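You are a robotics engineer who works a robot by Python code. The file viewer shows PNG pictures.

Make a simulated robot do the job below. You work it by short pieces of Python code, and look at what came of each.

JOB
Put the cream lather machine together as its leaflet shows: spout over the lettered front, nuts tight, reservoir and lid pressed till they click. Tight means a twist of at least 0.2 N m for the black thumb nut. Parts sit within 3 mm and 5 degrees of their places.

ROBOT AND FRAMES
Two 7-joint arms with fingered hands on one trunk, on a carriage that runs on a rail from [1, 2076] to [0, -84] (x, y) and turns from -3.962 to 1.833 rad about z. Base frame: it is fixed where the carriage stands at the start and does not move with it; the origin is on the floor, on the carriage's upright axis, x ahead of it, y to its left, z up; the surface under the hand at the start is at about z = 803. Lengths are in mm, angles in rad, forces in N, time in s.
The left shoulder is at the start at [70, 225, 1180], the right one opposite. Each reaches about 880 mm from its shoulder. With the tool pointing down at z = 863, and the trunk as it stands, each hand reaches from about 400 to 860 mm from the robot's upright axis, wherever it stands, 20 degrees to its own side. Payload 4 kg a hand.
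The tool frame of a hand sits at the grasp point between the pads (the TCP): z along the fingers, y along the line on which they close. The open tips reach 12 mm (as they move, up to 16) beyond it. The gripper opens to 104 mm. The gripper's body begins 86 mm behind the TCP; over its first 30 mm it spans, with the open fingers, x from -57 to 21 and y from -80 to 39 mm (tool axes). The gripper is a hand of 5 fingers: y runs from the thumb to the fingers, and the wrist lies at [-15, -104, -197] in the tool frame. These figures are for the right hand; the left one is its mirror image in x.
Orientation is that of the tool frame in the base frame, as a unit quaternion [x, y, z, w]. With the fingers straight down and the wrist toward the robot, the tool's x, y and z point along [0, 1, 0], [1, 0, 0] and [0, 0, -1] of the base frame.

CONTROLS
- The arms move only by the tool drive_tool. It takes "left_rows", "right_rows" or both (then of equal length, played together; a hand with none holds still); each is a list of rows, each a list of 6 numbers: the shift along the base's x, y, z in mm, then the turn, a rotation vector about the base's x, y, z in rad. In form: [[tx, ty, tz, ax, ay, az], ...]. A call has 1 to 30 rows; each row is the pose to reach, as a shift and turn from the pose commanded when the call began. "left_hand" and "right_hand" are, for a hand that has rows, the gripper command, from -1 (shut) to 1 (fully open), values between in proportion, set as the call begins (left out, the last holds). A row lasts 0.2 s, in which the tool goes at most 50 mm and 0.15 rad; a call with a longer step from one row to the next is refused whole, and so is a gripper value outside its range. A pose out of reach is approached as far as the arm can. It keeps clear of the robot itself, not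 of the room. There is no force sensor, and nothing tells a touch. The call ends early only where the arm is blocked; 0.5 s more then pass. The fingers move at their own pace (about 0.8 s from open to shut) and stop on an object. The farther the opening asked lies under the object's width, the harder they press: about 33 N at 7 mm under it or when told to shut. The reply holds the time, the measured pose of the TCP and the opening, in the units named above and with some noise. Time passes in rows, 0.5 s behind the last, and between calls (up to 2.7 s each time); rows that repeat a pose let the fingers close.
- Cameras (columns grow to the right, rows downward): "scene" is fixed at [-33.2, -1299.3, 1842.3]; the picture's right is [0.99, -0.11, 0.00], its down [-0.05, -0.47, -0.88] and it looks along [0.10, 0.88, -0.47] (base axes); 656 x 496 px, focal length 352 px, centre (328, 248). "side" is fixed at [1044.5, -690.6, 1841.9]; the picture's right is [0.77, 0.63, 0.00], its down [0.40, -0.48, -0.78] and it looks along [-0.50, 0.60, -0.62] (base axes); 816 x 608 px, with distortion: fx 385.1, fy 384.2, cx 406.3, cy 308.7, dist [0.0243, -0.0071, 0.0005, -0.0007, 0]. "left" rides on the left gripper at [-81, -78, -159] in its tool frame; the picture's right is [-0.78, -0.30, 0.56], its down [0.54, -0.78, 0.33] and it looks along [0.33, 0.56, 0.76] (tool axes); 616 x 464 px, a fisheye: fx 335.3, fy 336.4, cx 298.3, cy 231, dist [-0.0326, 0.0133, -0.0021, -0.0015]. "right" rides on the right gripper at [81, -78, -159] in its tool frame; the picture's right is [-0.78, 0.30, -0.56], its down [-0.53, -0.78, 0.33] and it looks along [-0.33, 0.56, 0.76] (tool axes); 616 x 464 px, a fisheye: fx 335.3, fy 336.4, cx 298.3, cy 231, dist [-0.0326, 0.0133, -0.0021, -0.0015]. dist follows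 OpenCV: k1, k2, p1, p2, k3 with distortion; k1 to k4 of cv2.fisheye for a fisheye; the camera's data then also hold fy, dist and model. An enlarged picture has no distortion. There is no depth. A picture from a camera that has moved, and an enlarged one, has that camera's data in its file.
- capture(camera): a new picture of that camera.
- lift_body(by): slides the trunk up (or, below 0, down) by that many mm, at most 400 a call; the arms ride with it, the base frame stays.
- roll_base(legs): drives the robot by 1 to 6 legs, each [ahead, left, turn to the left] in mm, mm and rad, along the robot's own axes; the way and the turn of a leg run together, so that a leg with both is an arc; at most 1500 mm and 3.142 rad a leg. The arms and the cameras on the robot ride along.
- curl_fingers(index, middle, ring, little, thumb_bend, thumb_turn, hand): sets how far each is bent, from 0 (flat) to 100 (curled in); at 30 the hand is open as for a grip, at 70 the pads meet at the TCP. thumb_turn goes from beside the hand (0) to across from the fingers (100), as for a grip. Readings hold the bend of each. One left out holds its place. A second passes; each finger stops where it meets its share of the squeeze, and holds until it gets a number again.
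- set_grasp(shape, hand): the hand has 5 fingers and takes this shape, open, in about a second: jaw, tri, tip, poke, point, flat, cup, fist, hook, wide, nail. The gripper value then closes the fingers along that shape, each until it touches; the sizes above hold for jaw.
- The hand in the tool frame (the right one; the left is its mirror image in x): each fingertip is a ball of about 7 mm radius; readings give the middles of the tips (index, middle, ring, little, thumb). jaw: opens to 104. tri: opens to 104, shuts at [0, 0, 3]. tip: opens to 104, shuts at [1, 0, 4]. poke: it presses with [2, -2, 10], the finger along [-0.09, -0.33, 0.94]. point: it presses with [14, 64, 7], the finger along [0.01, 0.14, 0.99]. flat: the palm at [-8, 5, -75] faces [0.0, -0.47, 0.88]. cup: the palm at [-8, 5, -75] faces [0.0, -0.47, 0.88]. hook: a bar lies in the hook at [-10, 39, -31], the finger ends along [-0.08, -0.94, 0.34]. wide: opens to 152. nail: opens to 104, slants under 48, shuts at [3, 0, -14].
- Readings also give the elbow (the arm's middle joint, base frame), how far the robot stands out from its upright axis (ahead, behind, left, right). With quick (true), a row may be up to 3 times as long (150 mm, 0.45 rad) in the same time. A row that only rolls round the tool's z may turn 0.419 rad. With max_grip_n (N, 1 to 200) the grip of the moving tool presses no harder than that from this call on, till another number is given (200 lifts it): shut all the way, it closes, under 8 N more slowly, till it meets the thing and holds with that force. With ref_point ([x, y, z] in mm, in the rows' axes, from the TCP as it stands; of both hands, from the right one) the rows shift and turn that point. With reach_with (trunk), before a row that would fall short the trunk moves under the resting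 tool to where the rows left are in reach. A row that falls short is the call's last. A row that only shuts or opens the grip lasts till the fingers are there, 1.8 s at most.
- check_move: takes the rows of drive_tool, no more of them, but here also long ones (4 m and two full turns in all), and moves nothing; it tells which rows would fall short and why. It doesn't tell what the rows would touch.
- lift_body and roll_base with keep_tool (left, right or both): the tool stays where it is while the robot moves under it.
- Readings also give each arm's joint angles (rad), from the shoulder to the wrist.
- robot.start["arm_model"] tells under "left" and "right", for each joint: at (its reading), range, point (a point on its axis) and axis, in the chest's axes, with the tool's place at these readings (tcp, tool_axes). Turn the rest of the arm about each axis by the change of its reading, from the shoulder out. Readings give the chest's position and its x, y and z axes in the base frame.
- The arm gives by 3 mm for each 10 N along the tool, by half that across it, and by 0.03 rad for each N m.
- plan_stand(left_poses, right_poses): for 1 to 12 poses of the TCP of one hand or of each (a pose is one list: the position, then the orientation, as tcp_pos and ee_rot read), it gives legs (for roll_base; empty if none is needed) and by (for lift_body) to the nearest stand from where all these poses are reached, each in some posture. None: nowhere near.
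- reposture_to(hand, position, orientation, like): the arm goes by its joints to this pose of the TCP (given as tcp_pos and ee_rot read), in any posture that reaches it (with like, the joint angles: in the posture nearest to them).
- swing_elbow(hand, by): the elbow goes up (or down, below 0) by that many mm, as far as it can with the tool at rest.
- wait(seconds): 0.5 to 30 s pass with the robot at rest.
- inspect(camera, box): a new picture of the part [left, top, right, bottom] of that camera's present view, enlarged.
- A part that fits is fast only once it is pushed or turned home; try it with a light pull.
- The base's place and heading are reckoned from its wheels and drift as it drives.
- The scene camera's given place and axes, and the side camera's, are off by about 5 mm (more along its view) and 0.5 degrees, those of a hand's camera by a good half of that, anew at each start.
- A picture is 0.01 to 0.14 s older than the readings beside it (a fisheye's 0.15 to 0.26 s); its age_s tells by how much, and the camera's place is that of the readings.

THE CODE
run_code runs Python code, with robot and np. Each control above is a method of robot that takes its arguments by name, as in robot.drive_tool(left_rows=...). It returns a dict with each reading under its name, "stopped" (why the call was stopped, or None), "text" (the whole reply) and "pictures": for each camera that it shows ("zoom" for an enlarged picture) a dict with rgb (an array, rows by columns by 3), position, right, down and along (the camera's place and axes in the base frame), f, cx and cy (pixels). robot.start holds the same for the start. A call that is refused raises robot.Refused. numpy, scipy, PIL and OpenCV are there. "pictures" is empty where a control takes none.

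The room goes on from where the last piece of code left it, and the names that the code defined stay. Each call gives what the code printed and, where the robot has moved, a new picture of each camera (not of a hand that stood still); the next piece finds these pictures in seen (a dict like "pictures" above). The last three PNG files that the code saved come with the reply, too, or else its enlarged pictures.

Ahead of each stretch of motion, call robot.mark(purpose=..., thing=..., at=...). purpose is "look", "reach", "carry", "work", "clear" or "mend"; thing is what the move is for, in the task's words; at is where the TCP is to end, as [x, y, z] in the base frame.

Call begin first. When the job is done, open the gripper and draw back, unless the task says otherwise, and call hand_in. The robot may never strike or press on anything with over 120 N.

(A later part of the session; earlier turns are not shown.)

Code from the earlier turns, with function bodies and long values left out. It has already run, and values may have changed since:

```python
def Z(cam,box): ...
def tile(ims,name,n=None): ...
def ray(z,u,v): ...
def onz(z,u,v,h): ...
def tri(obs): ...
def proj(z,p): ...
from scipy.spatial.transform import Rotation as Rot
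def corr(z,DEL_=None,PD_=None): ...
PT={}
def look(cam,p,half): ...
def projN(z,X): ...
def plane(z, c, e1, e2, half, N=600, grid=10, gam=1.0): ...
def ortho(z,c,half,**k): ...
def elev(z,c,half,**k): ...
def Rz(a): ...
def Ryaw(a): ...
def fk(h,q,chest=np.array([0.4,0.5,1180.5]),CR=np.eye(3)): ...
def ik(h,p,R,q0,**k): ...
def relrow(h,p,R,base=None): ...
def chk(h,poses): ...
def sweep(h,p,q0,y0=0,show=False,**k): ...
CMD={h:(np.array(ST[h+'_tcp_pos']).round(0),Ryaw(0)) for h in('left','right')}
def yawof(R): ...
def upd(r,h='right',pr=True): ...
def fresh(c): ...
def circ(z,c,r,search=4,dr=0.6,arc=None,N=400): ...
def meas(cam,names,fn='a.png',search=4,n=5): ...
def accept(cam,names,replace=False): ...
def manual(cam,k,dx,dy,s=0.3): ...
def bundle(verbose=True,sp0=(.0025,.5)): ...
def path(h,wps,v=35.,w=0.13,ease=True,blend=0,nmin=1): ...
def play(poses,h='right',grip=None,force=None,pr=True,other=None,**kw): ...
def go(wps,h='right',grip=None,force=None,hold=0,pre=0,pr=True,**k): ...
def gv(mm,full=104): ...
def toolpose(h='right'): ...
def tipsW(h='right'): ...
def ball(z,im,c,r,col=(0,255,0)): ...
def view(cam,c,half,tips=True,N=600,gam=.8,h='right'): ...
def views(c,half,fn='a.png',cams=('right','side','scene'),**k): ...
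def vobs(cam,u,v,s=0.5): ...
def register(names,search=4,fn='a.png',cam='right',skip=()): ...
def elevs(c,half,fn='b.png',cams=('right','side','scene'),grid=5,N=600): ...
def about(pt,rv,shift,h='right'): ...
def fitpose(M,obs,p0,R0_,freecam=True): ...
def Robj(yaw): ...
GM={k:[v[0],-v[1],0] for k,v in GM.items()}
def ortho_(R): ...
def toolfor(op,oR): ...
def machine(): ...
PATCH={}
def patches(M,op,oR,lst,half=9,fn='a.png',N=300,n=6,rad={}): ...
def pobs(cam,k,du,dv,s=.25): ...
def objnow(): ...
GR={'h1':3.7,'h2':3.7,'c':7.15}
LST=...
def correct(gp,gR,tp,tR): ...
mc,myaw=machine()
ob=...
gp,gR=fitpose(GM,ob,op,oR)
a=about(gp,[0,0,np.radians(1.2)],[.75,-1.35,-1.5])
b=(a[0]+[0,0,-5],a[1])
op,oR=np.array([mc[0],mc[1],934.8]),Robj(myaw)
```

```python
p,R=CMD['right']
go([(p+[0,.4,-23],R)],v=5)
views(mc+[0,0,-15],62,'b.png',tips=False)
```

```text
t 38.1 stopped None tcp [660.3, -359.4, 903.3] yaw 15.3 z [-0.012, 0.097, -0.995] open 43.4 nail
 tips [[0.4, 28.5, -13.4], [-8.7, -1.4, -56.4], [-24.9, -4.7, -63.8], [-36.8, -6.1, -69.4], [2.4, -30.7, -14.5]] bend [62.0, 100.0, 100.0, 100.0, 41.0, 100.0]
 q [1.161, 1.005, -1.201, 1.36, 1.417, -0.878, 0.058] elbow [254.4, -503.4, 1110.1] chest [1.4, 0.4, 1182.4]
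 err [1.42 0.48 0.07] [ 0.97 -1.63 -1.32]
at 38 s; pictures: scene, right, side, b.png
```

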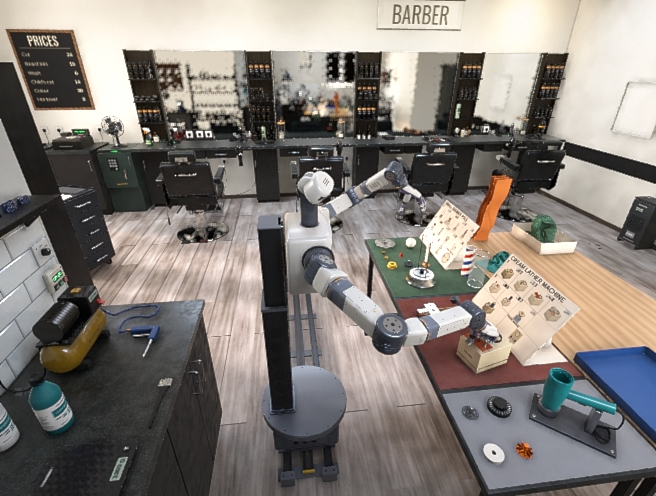

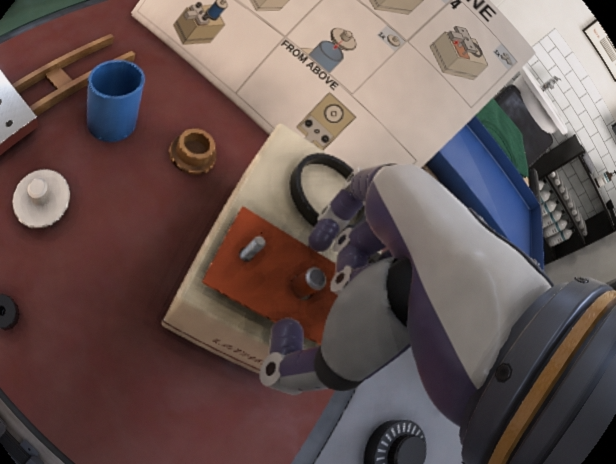

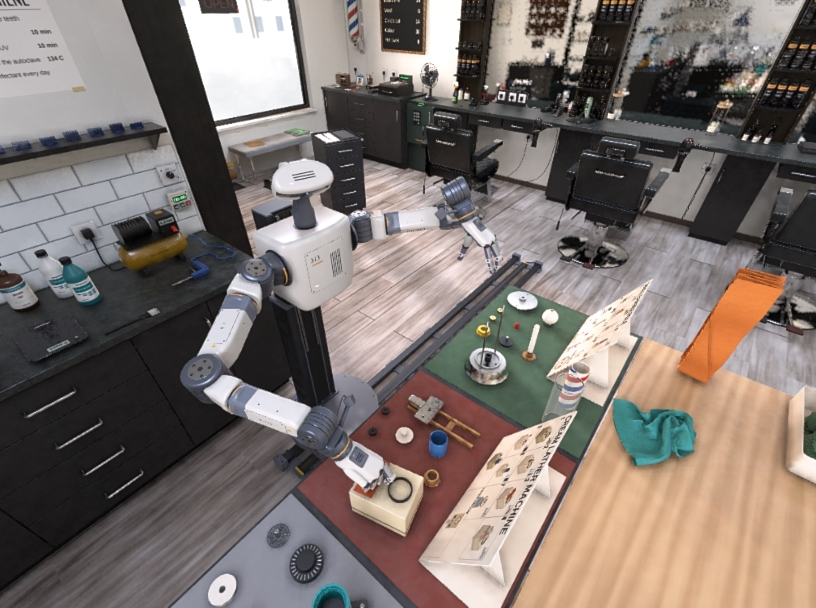

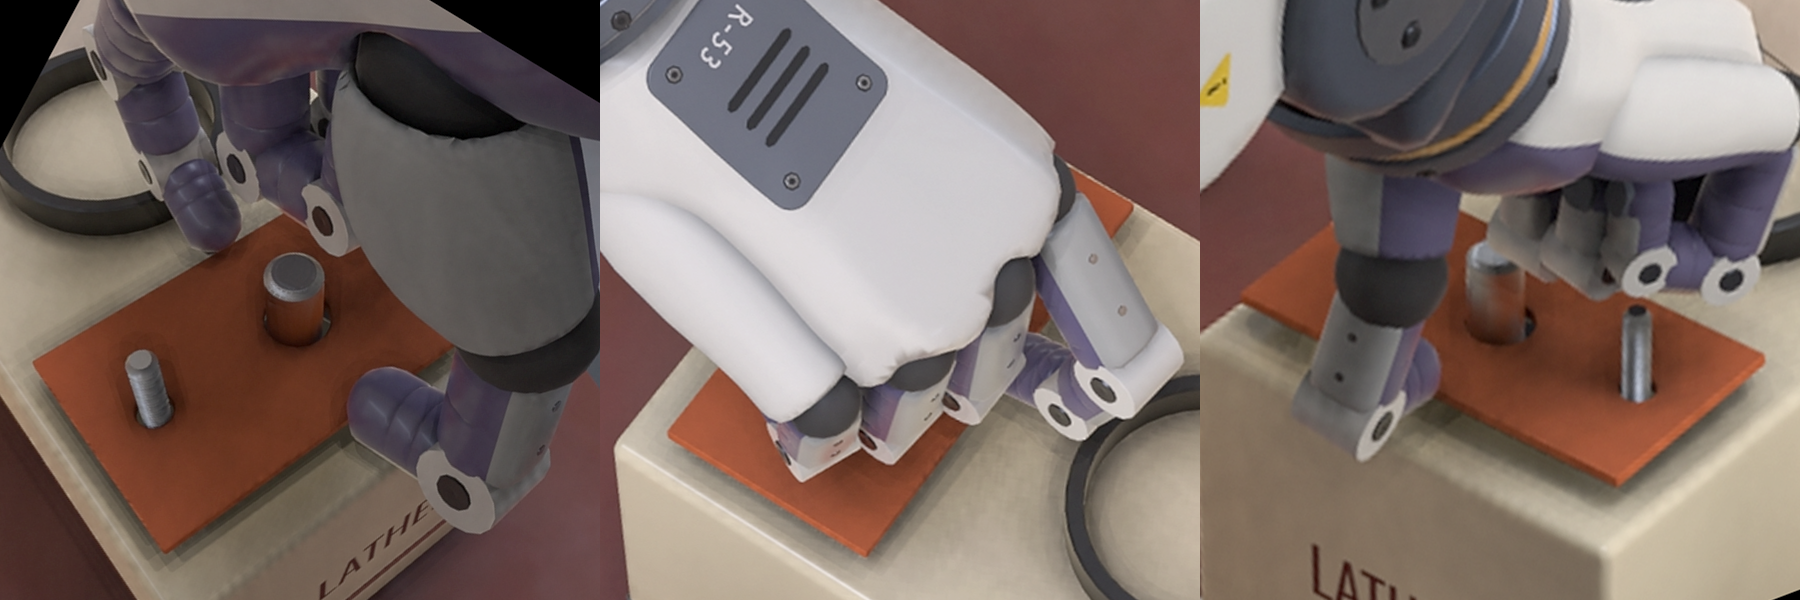

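```python
robot.mark(purpose='clear',thing='gasket',at=[640,-290,985])
p,R=CMD['right']
go([(p+[0,0,45],R),([640,-290,985],0)],grip=gv(54),pre=3,v=25,blend=.5)
fresh('right')
views(mc+[0,0,-20],62,'b.png',tips=False)
Pc=PT['pl_c'];d=PT['pl_h1']-PT['pl_h2'];pyaw=np.degrees(np.arctan2(-d[0],d[1]));print(Pc,pyaw)
tile([ortho(look(c,Pc+[-25,0,0],95),Pc+[-25,0,0],70,N=700) for c in('side','right')]+[elev(look('scene',Pc+[-25,0,0],95),Pc+[-25,0,0],70,N=700)],'a.png')
```

```text
t 41.0 stopped None tcp [639.6, -290.7, 984.4] yaw 0.2 z [0.004, -0.001, -1.0] open 54.3 nail
 tips [[0.0, 34.2, -9.2], [-9.0, -4.0, -46.3], [-24.9, -6.8, -56.3], [-35.8, -9.3, -61.9], [-0.1, -35.5, -10.3]] bend [55.0, 93.0, 95.0, 96.0, 38.0, 100.0]
 q [1.346, 0.956, -1.257, 1.674, 1.033, -1.213, 0.735] elbow [280.5, -489.8, 1139.8] chest [0.2, 0.2, 1179.6]
 err [-0.4 -0.7 -0.6] [-1.41 -4.24  2.83]
[615.81 -56.3  829.1 ] 2.436027141915762
at 41 s; pictures: scene, right, side, b.png
```

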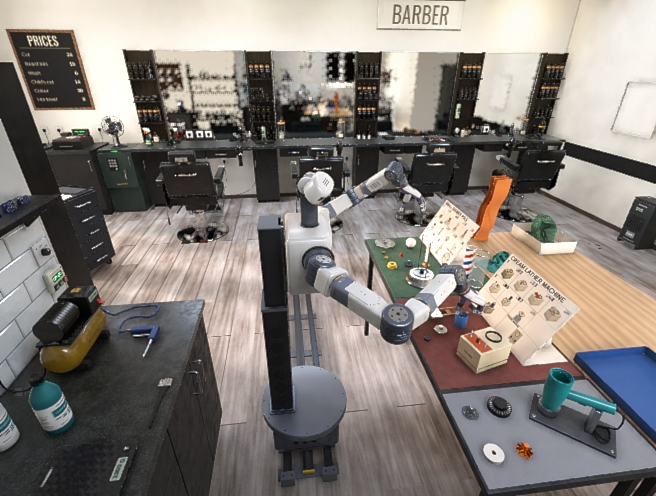

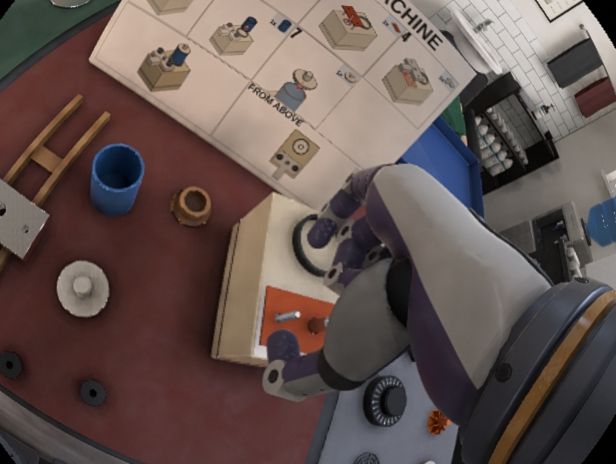

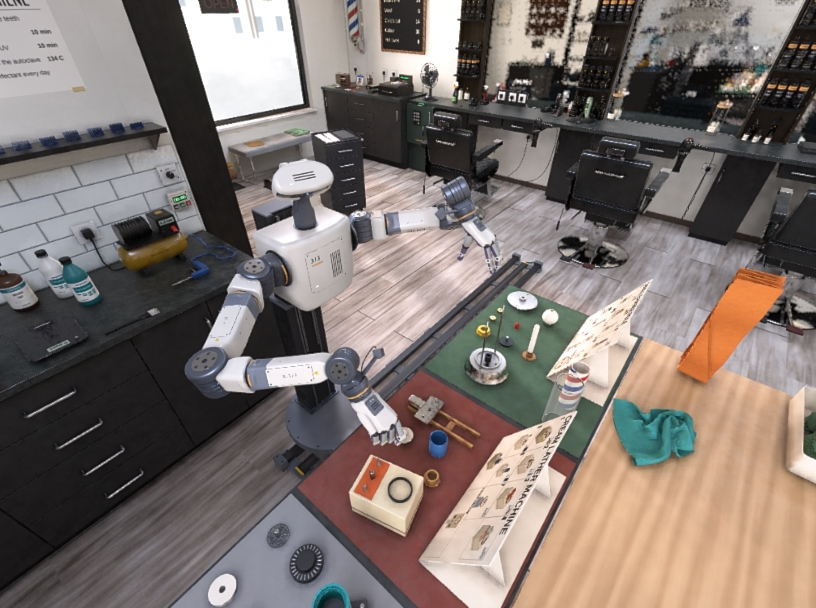

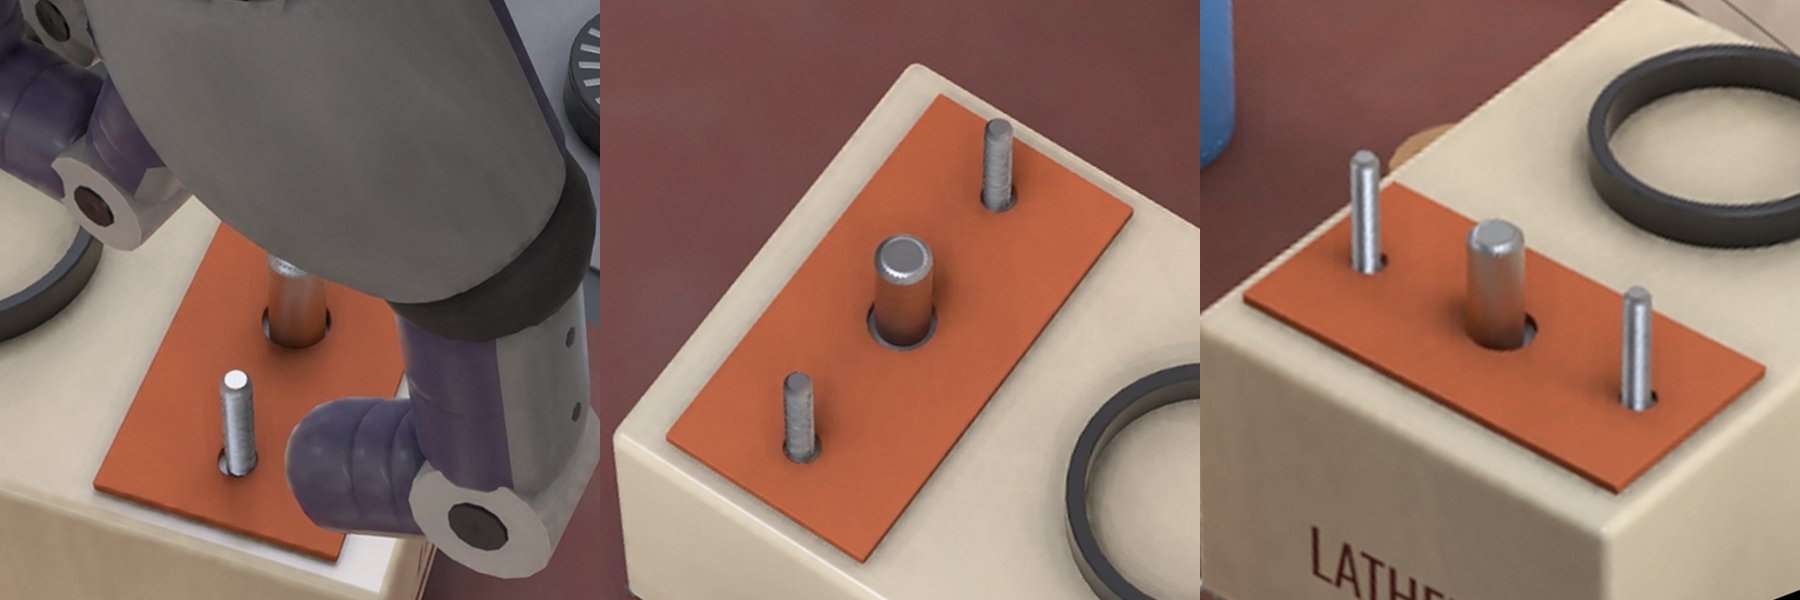

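View /workdir/runs/start0/a.png

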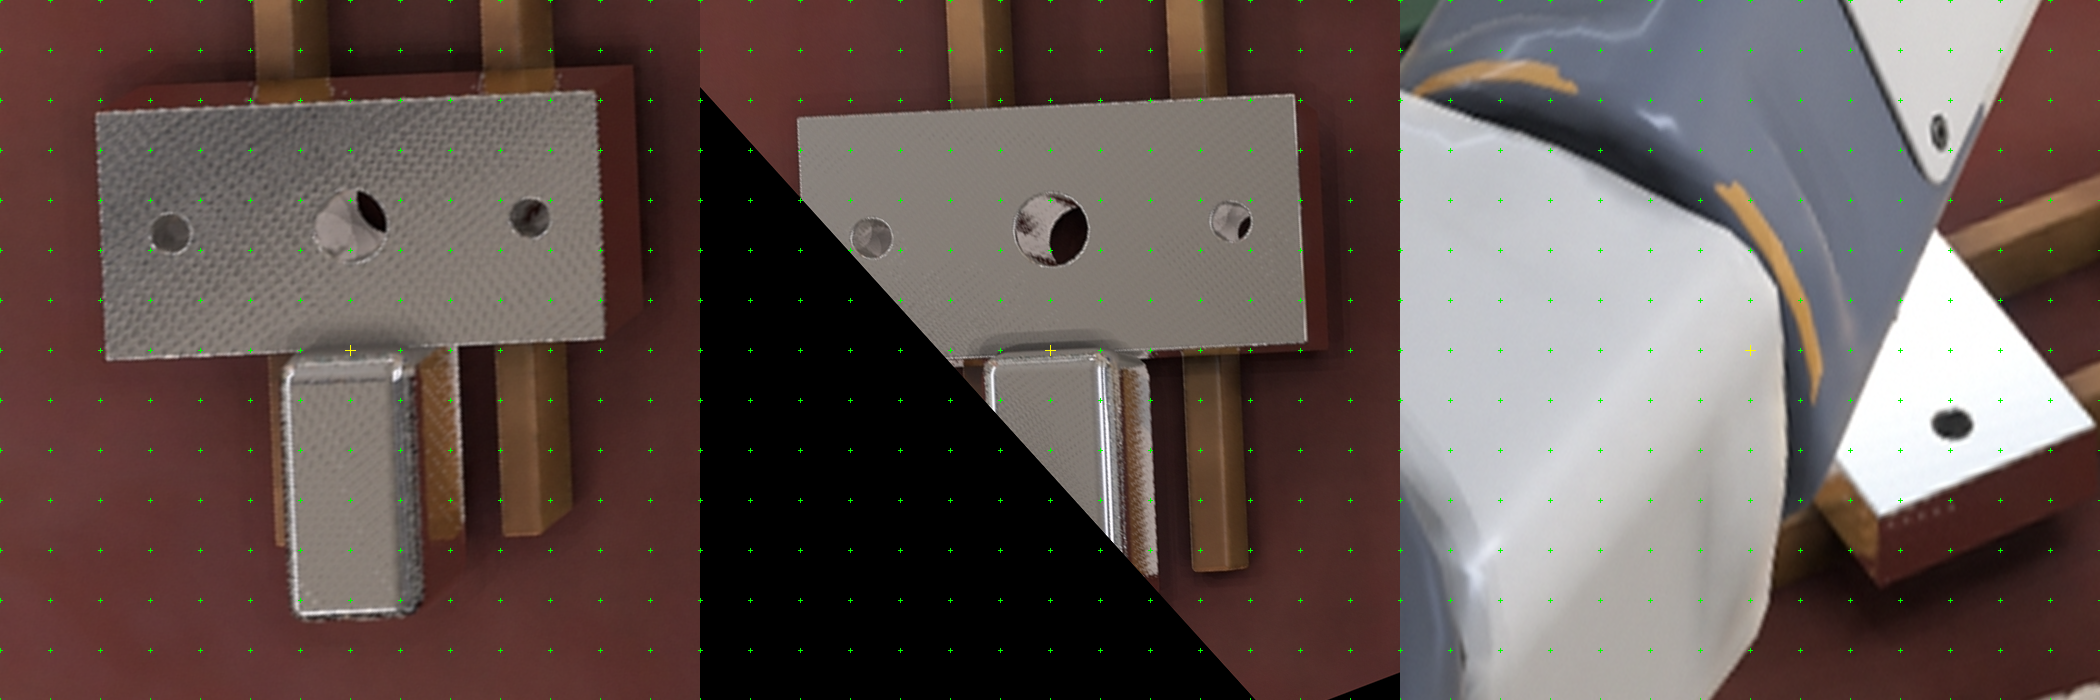

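```python
Pc=PT['pl_c'].copy(); ty=pyaw-90
tp=Pc+Ryaw(ty)@[-8,0,0]
robot.mark(purpose='reach',thing='spout plate',at=[tp[0],tp[1],825])
upd(robot.set_grasp(shape='wide',hand='right'))
go([([tp[0]+4,tp[1]-45,915],ty+15),([tp[0],tp[1],850],ty)],grip=gv(120,152),force=30,v=35,w=.135,blend=1)
fresh('right')
views(Pc+[0,0,10],85,'a.png')
```

```text
t 41.9 stopped None tcp [639.7, -290.4, 984.4] yaw 0.2 z [0.001, -0.001, -1.0] open 147.9 wide
 tips [[6.9, 82.0, -13.9], [-10.9, 77.5, -9.7], [-29.8, 76.0, -12.1], [-46.0, 71.4, -29.7], [-0.3, -82.4, -13.0]] bend [15.0, 19.0, 19.0, 12.0, 0.0, 100.0]
 q [1.346, 0.955, -1.255, 1.672, 1.035, -1.213, 0.733] elbow [280.5, -489.8, 1139.8] chest [0.2, 0.1, 1179.6]
t 45.2 stopped None tcp [609.1, -57.7, 849.5] yaw -87.5 z [0.002, 0.0, -1.0] open 119.1 wide
 tips [[6.5, 66.1, -1.6], [-10.8, 66.6, -1.0], [-27.5, 66.4, -4.8], [-42.9, 65.2, -23.8], [0.1, -67.0, -2.9]] bend [27.0, 26.0, 25.0, 20.0, 7.0, 97.0]
 q [1.342, 0.009, -1.607, 0.988, 1.016, -1.937, 2.482] elbow [399.5, -210.5, 1100.9] chest [-0.7, 0.4, 1178.8]
 err [ 1.28 -1.06 -0.5 ] [ 0.04 -2.    1.48]
at 45 s; pictures: scene, right, side, a.png
```

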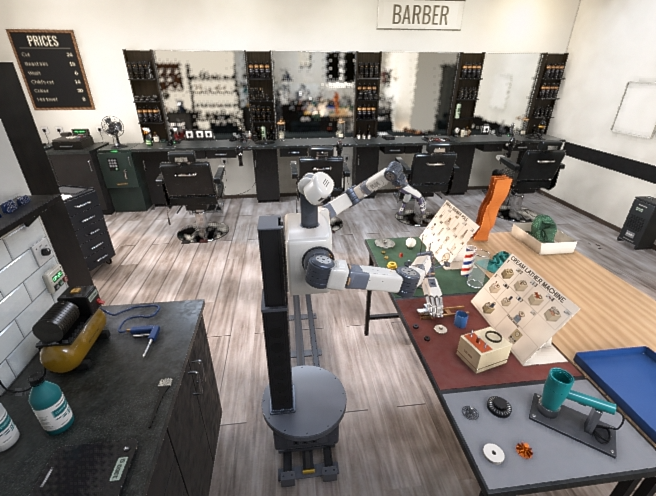

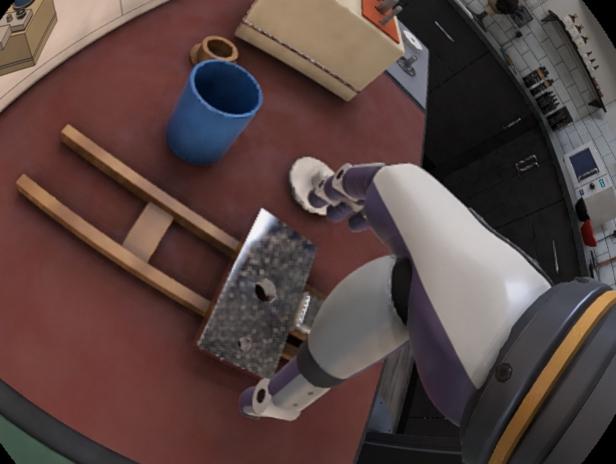

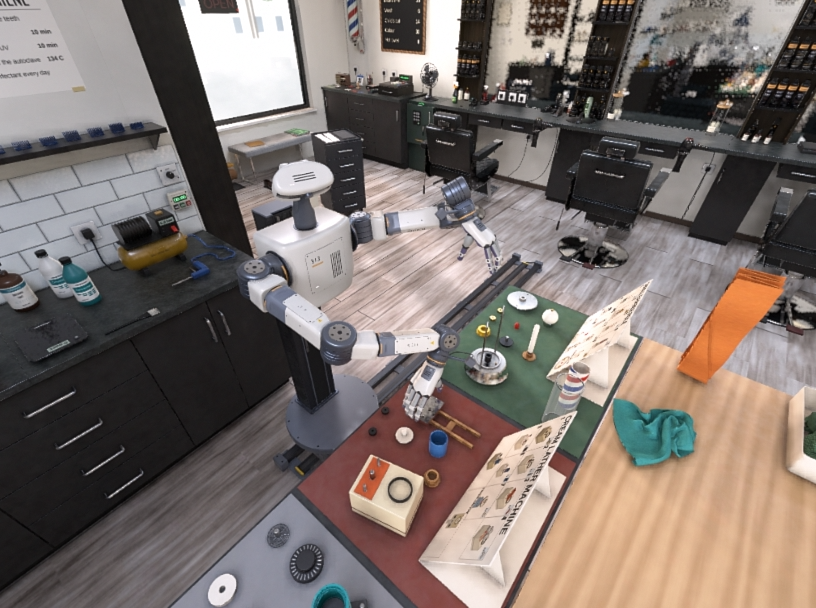

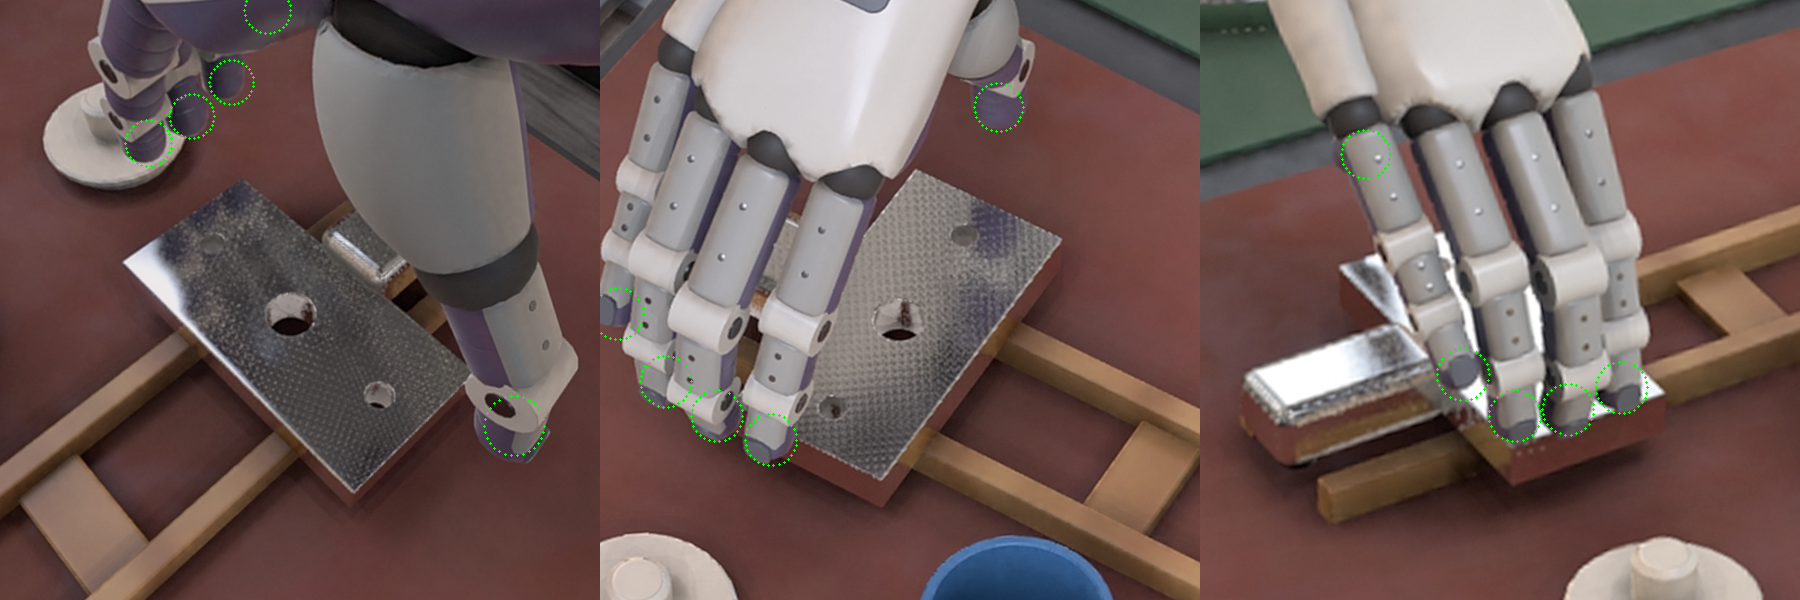

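```python
go([([tp[0]-.5,tp[1]+.6,824.5],ty)],v=10)
play([CMD['right']],grip=gv(90,152),force=30)
fresh('right')
views(Pc+[0,0,0],75,'a.png')
print(robot.check_move(right_rows=[relrow('right',p,Ryaw(y),CMD['right']) for p,y in(([tp[0],tp[1],855],ty),([615,-130,920],-80),([640,-280,975],myaw-90),([651,-363,945],myaw-90))])['text'])
```

```text
t 46.7 stopped None tcp [606.4, -55.3, 823.4] yaw -87.3 z [0.0, 0.0, -1.0] open 119.1 wide
 tips [[6.5, 66.1, -1.6], [-10.8, 66.6, -1.0], [-27.5, 66.4, -4.8], [-42.9, 65.2, -23.8], [0.1, -67.0, -2.9]] bend [27.0, 26.0, 25.0, 20.0, 7.0, 97.0]
 q [1.3, -0.007, -1.618, 0.951, 0.99, -1.899, 2.48] elbow [394.0, -203.7, 1088.2] chest [-0.7, 0.6, 1178.8]
 err [-0.92  0.74 -1.1 ] [0.   0.   5.47]
t 48.0 stopped None tcp [606.7, -54.7, 825.8] yaw -87.4 z [-0.0, 0.006, -1.0] open 94.8 wide
 tips [[5.4, 56.6, 2.7], [-10.5, 54.9, 4.6], [-26.4, 49.4, -0.4], [-43.0, 49.1, -14.3], [0.4, -54.7, 2.8]] bend [32.0, 33.0, 38.0, 39.0, 30.0, 97.0]
 q [1.302, -0.005, -1.614, 0.956, 0.99, -1.899, 2.482] elbow [394.0, -203.7, 1088.2] chest [-1.1, 0.6, 1178.8]
 err [-0.62  1.34  1.3 ] [6.   0.13 3.48]
every row is in reach
right fingertips at the last pose, as now bent (base frame): [[671.0, -417.0, 942.0], [654.0, -419.0, 941.0], [637.0, -417.0, 945.0], [622.0, -421.0, 960.0], [637.0, -310.0, 942.0]]
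at 48 s; pictures: scene, right, side, a.png
```

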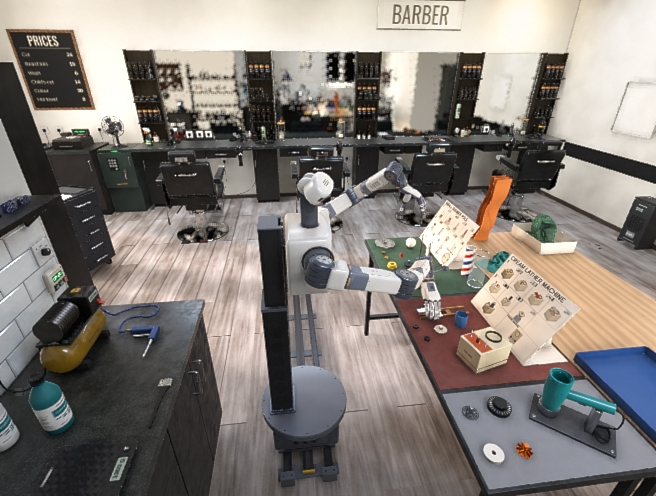

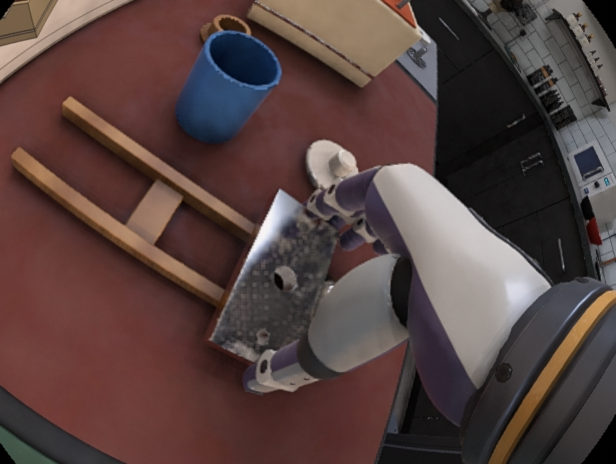

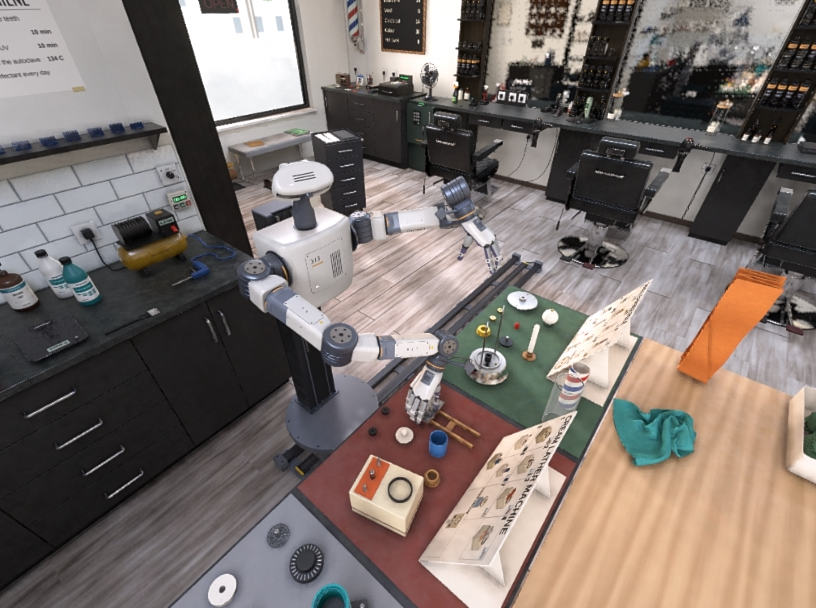

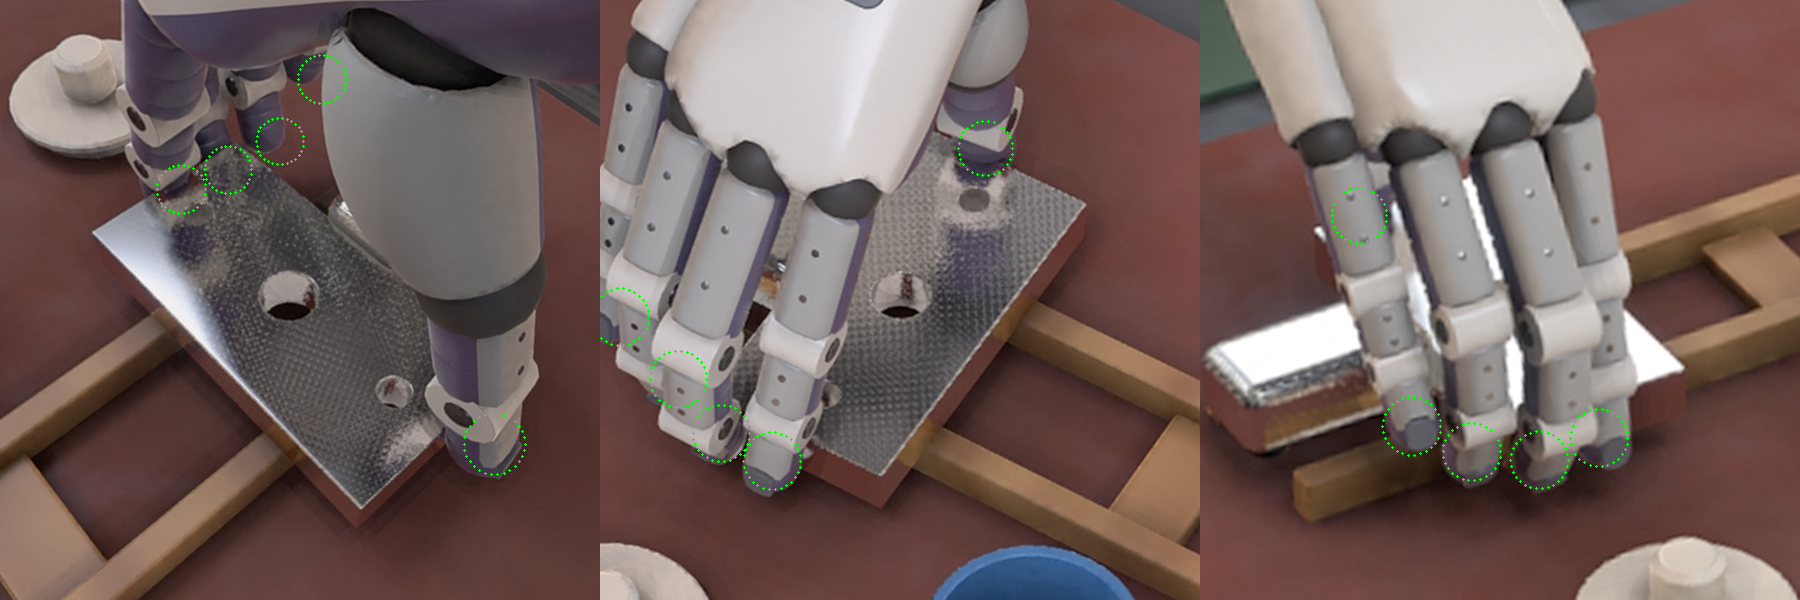

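```python
robot.mark(purpose='carry',thing='spout plate',at=[651,-363,917])
p,R=CMD['right']
go([(p+[0,0,28],R)],v=10)
fresh('right')
views(Pc+[0,0,25],75,'a.png',tips=False)
```

```text
t 49.5 stopped None tcp [606.6, -55.1, 851.8] yaw -87.3 z [-0.0, 0.002, -1.0] open 95.8 wide
 tips [[5.4, 56.6, 2.7], [-10.5, 54.9, 4.6], [-26.7, 47.1, -0.1], [-43.0, 49.1, -14.3], [0.4, -54.7, 2.8]] bend [32.0, 33.0, 39.0, 39.0, 33.0, 98.0]
 q [1.335, 0.01, -1.588, 1.0, 1.002, -1.953, 2.482] elbow [400.8, -210.4, 1095.2] chest [-0.5, 0.5, 1178.8]
 err [-0.72  0.94 -0.7 ] [2.   0.04 5.47]
at 49 s; pictures: scene, right, side, a.png
```

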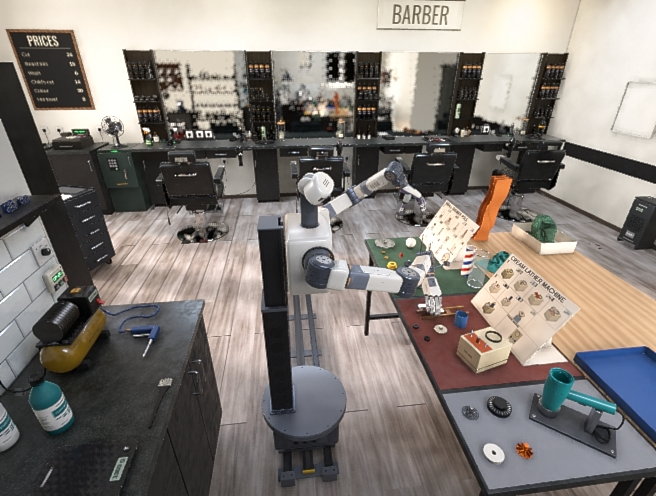

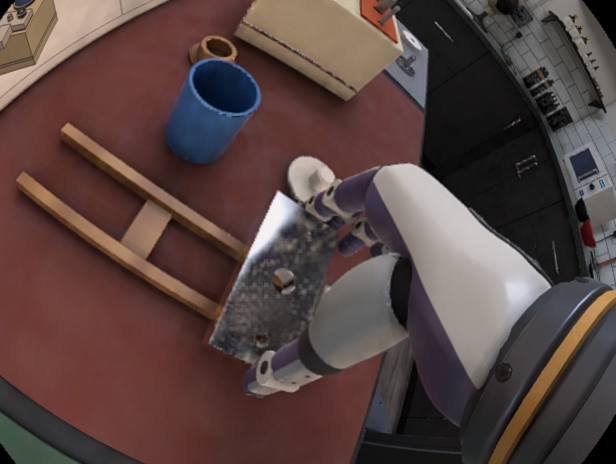

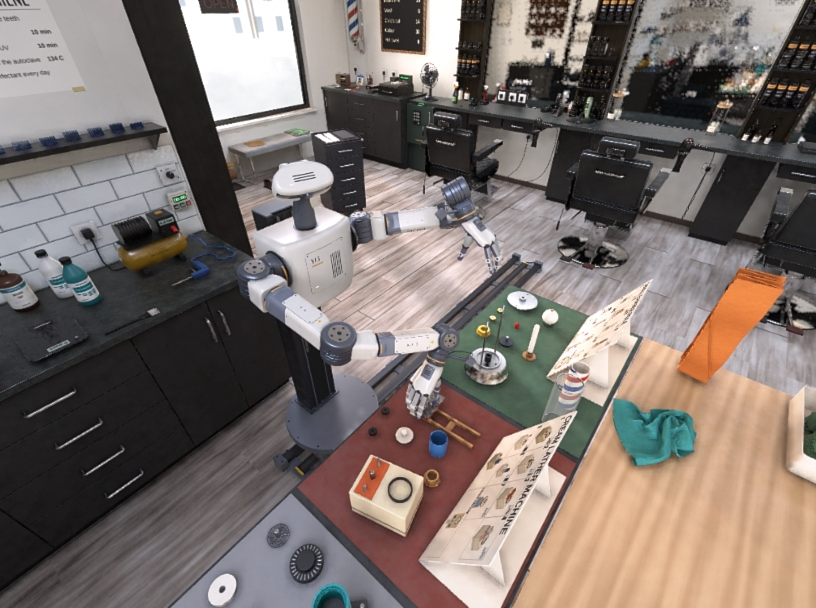

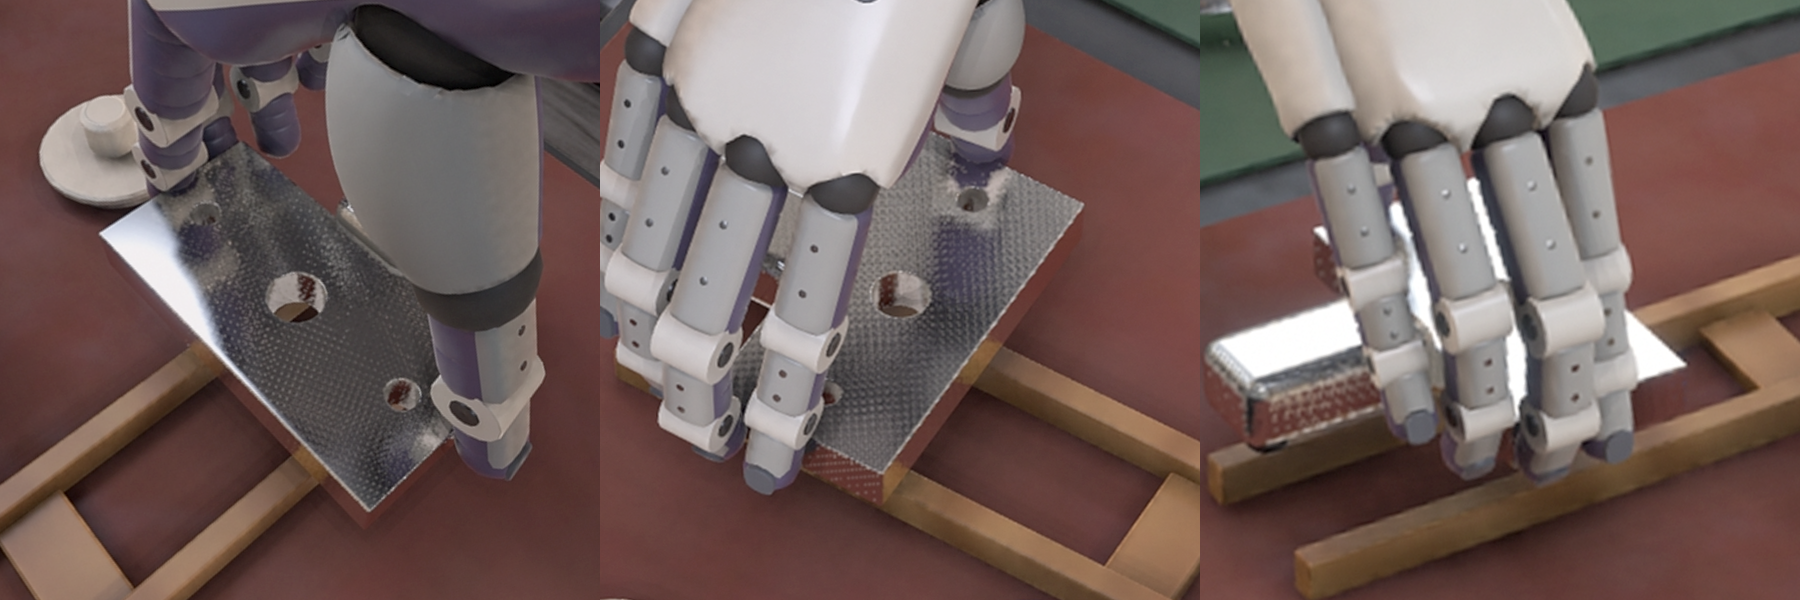

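```python
PM={k:[v[0]*(50/49.8 if k[0]=='k' else 1),v[1]*25/24.8,0] for k,v in GM.items()}
ob=[('k1',vobs('right',366,509)),('k4',vobs('right',100,233)),('k3',vobs('right',243,140)),('h1',vobs('right',402,394)),('c',vobs('right',296,296)),('h2',vobs('right',204,213)),
('k1',vobs('side',483,204)),('k4',vobs('side',284,474)),('h1',vobs('side',372,200)),('c',vobs('side',301,294)),('k4',vobs('scene',486,365)),('k2',vobs('scene',113,229))]
gp,gR=fitpose(PM,ob,Pc+[0,0,26],Robj(pyaw))
p,R=toolpose();INH=(R.T@(gp-p),ortho_(R.T@gR));print(INH)
mc,myaw=machine()
go([toolfor([618,-100,915],Robj(6)),toolfor([635,-215,972],Robj(12)),toolfor([mc[0]-2,mc[1]+8,972],Robj(myaw)),toolfor([mc[0],mc[1],956],Robj(myaw))],v=28,blend=.7)
fresh('right')
views(mc+[0,0,15],75,'a.png',tips=False)
```

```text
pose [615.42 -55.66 855.03] yaw 3.06 normal [0.012, 0.018, 1.0] camshift [-0.77  1.55  0.26] res [0.6 0.5 0.1 0.2 0.1 0.5 0.5 0.4 0.  0.4 0.4 0.2]
(array([ 8.78,  0.98, -3.23]), array([[-0.01, -1.  ,  0.01],
       [-1.  ,  0.01, -0.02],
       [ 0.02, -0.01, -1.  ]]))
t 53.1 stopped None tcp [652.9, -363.6, 952.8] yaw -75.6 z [0.007, 0.023, -1.0] open 95.5 wide
 tips [[5.4, 56.6, 2.7], [-10.5, 54.9, 4.6], [-26.7, 47.1, -0.1], [-43.0, 49.1, -14.3], [0.4, -54.7, 2.8]] bend [32.0, 33.0, 39.0, 39.0, 33.0, 98.0]
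 q [1.696, 0.71, -1.874, 1.34, 1.129, -1.602, 1.974] elbow [339.9, -432.5, 1207.6] chest [-1.1, 0.5, 1180.4]
 err [ 2.22 -1.39  0.12] [0.67 0.17 2.6 ]
at 53 s; pictures: scene, right, side, a.png
```

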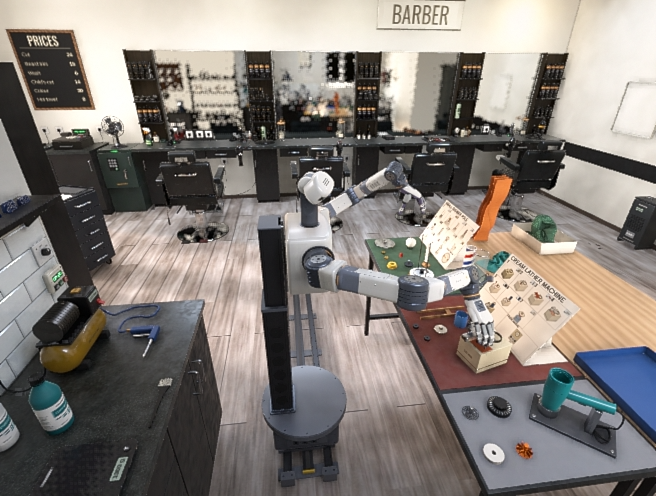

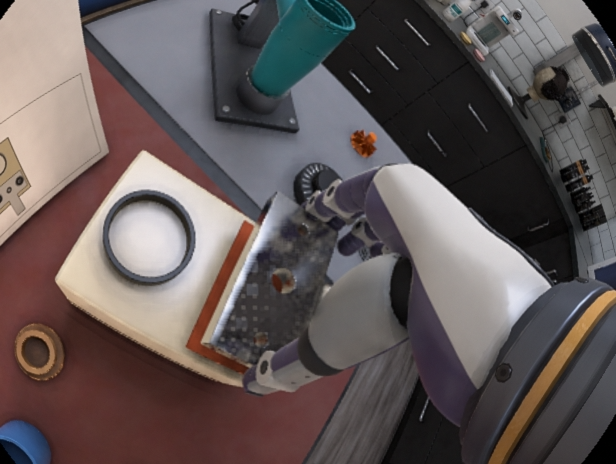

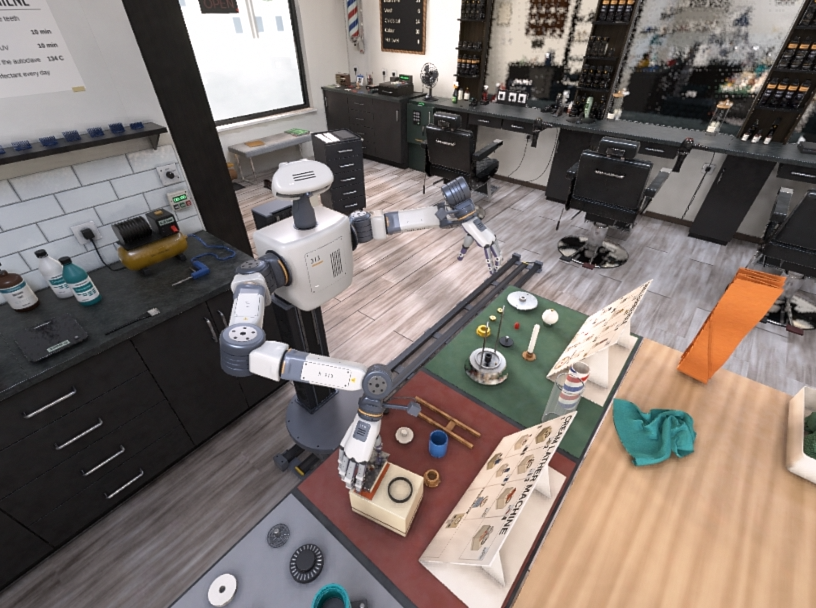

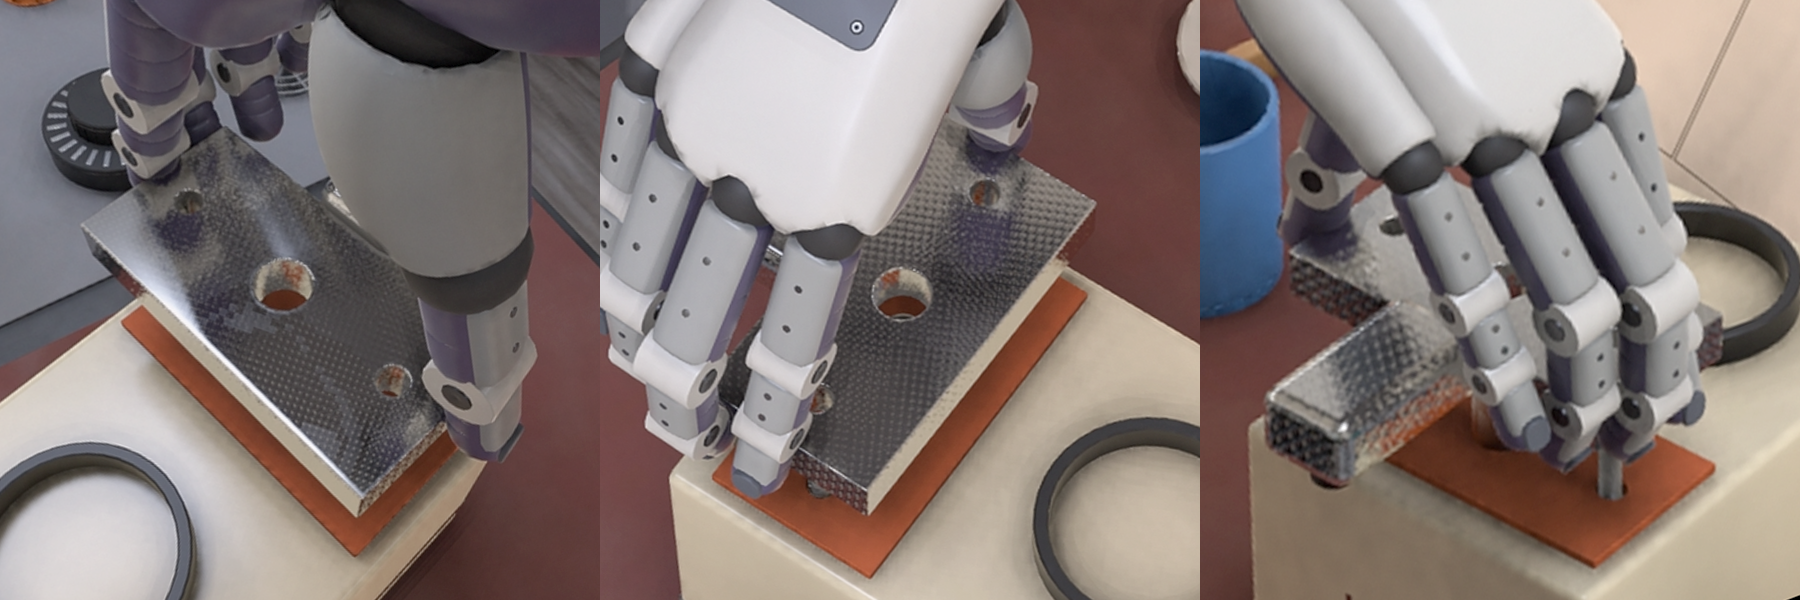

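```python
meas('right',['ring','holder'],'c.png',search=6)
accept('right',['ring','holder']);bundle(['ring'],sp0=(.0035,.8))
patches(GM,np.array([mc[0],mc[1],906.9]),Robj(myaw),[('right','k1'),('right','k4'),('side','k1'),('side','k4'),('scene','k4'),('scene','k3'),('side','k3')],half=10,N=400,n=4,fn='b.png')
PATCH_G=dict(PATCH)
op,oR=np.array([mc[0],mc[1],956]),Robj(myaw)
PR={'h1':3.9,'h2':3.9,'c':7.2}
LST=[('right',k) for k in('k1','k4','k3','h1','c','h2')]+[('side',k) for k in('k1','k4','h1','c')]+[('scene',k) for k in('k2','k4')]
patches(PM,op,oR,LST,half=10,N=400,n=4,rad=PR)
```

```text
ring [ 1.55 -2.1 ] r 27.00; holder [ 0.2 -1.3] r 12.80; 
ring [ 734.77 -341.92  913.14] sd [0.6 0.6 0.7] res [0.  0.1 0.2 0.1 0.1 0.2 0.2 0.3]
scene [ 7.41  7.81 -0.55] [ -1.91  -0.51 -11.85]
side [1.72 0.13 2.21] [-2.1  -1.59  3.05]
right [ 0.75 -3.81 -0.64] [0.09 1.18 2.93]
r32 [ 1.97 -3.71  1.53] [ 0.44 -0.95 -1.8 ]
r34 [-3.1  -2.08 -4.23] [-0.5   0.35 -0.13]
r49 [-2.93 -0.17  3.82] [-0.48  0.96  0.4 ]
cost 50.2 n 172
px/mm 20.0
px/mm 20.0
at 53 s; pictures: c.png, b.png, a.png
```

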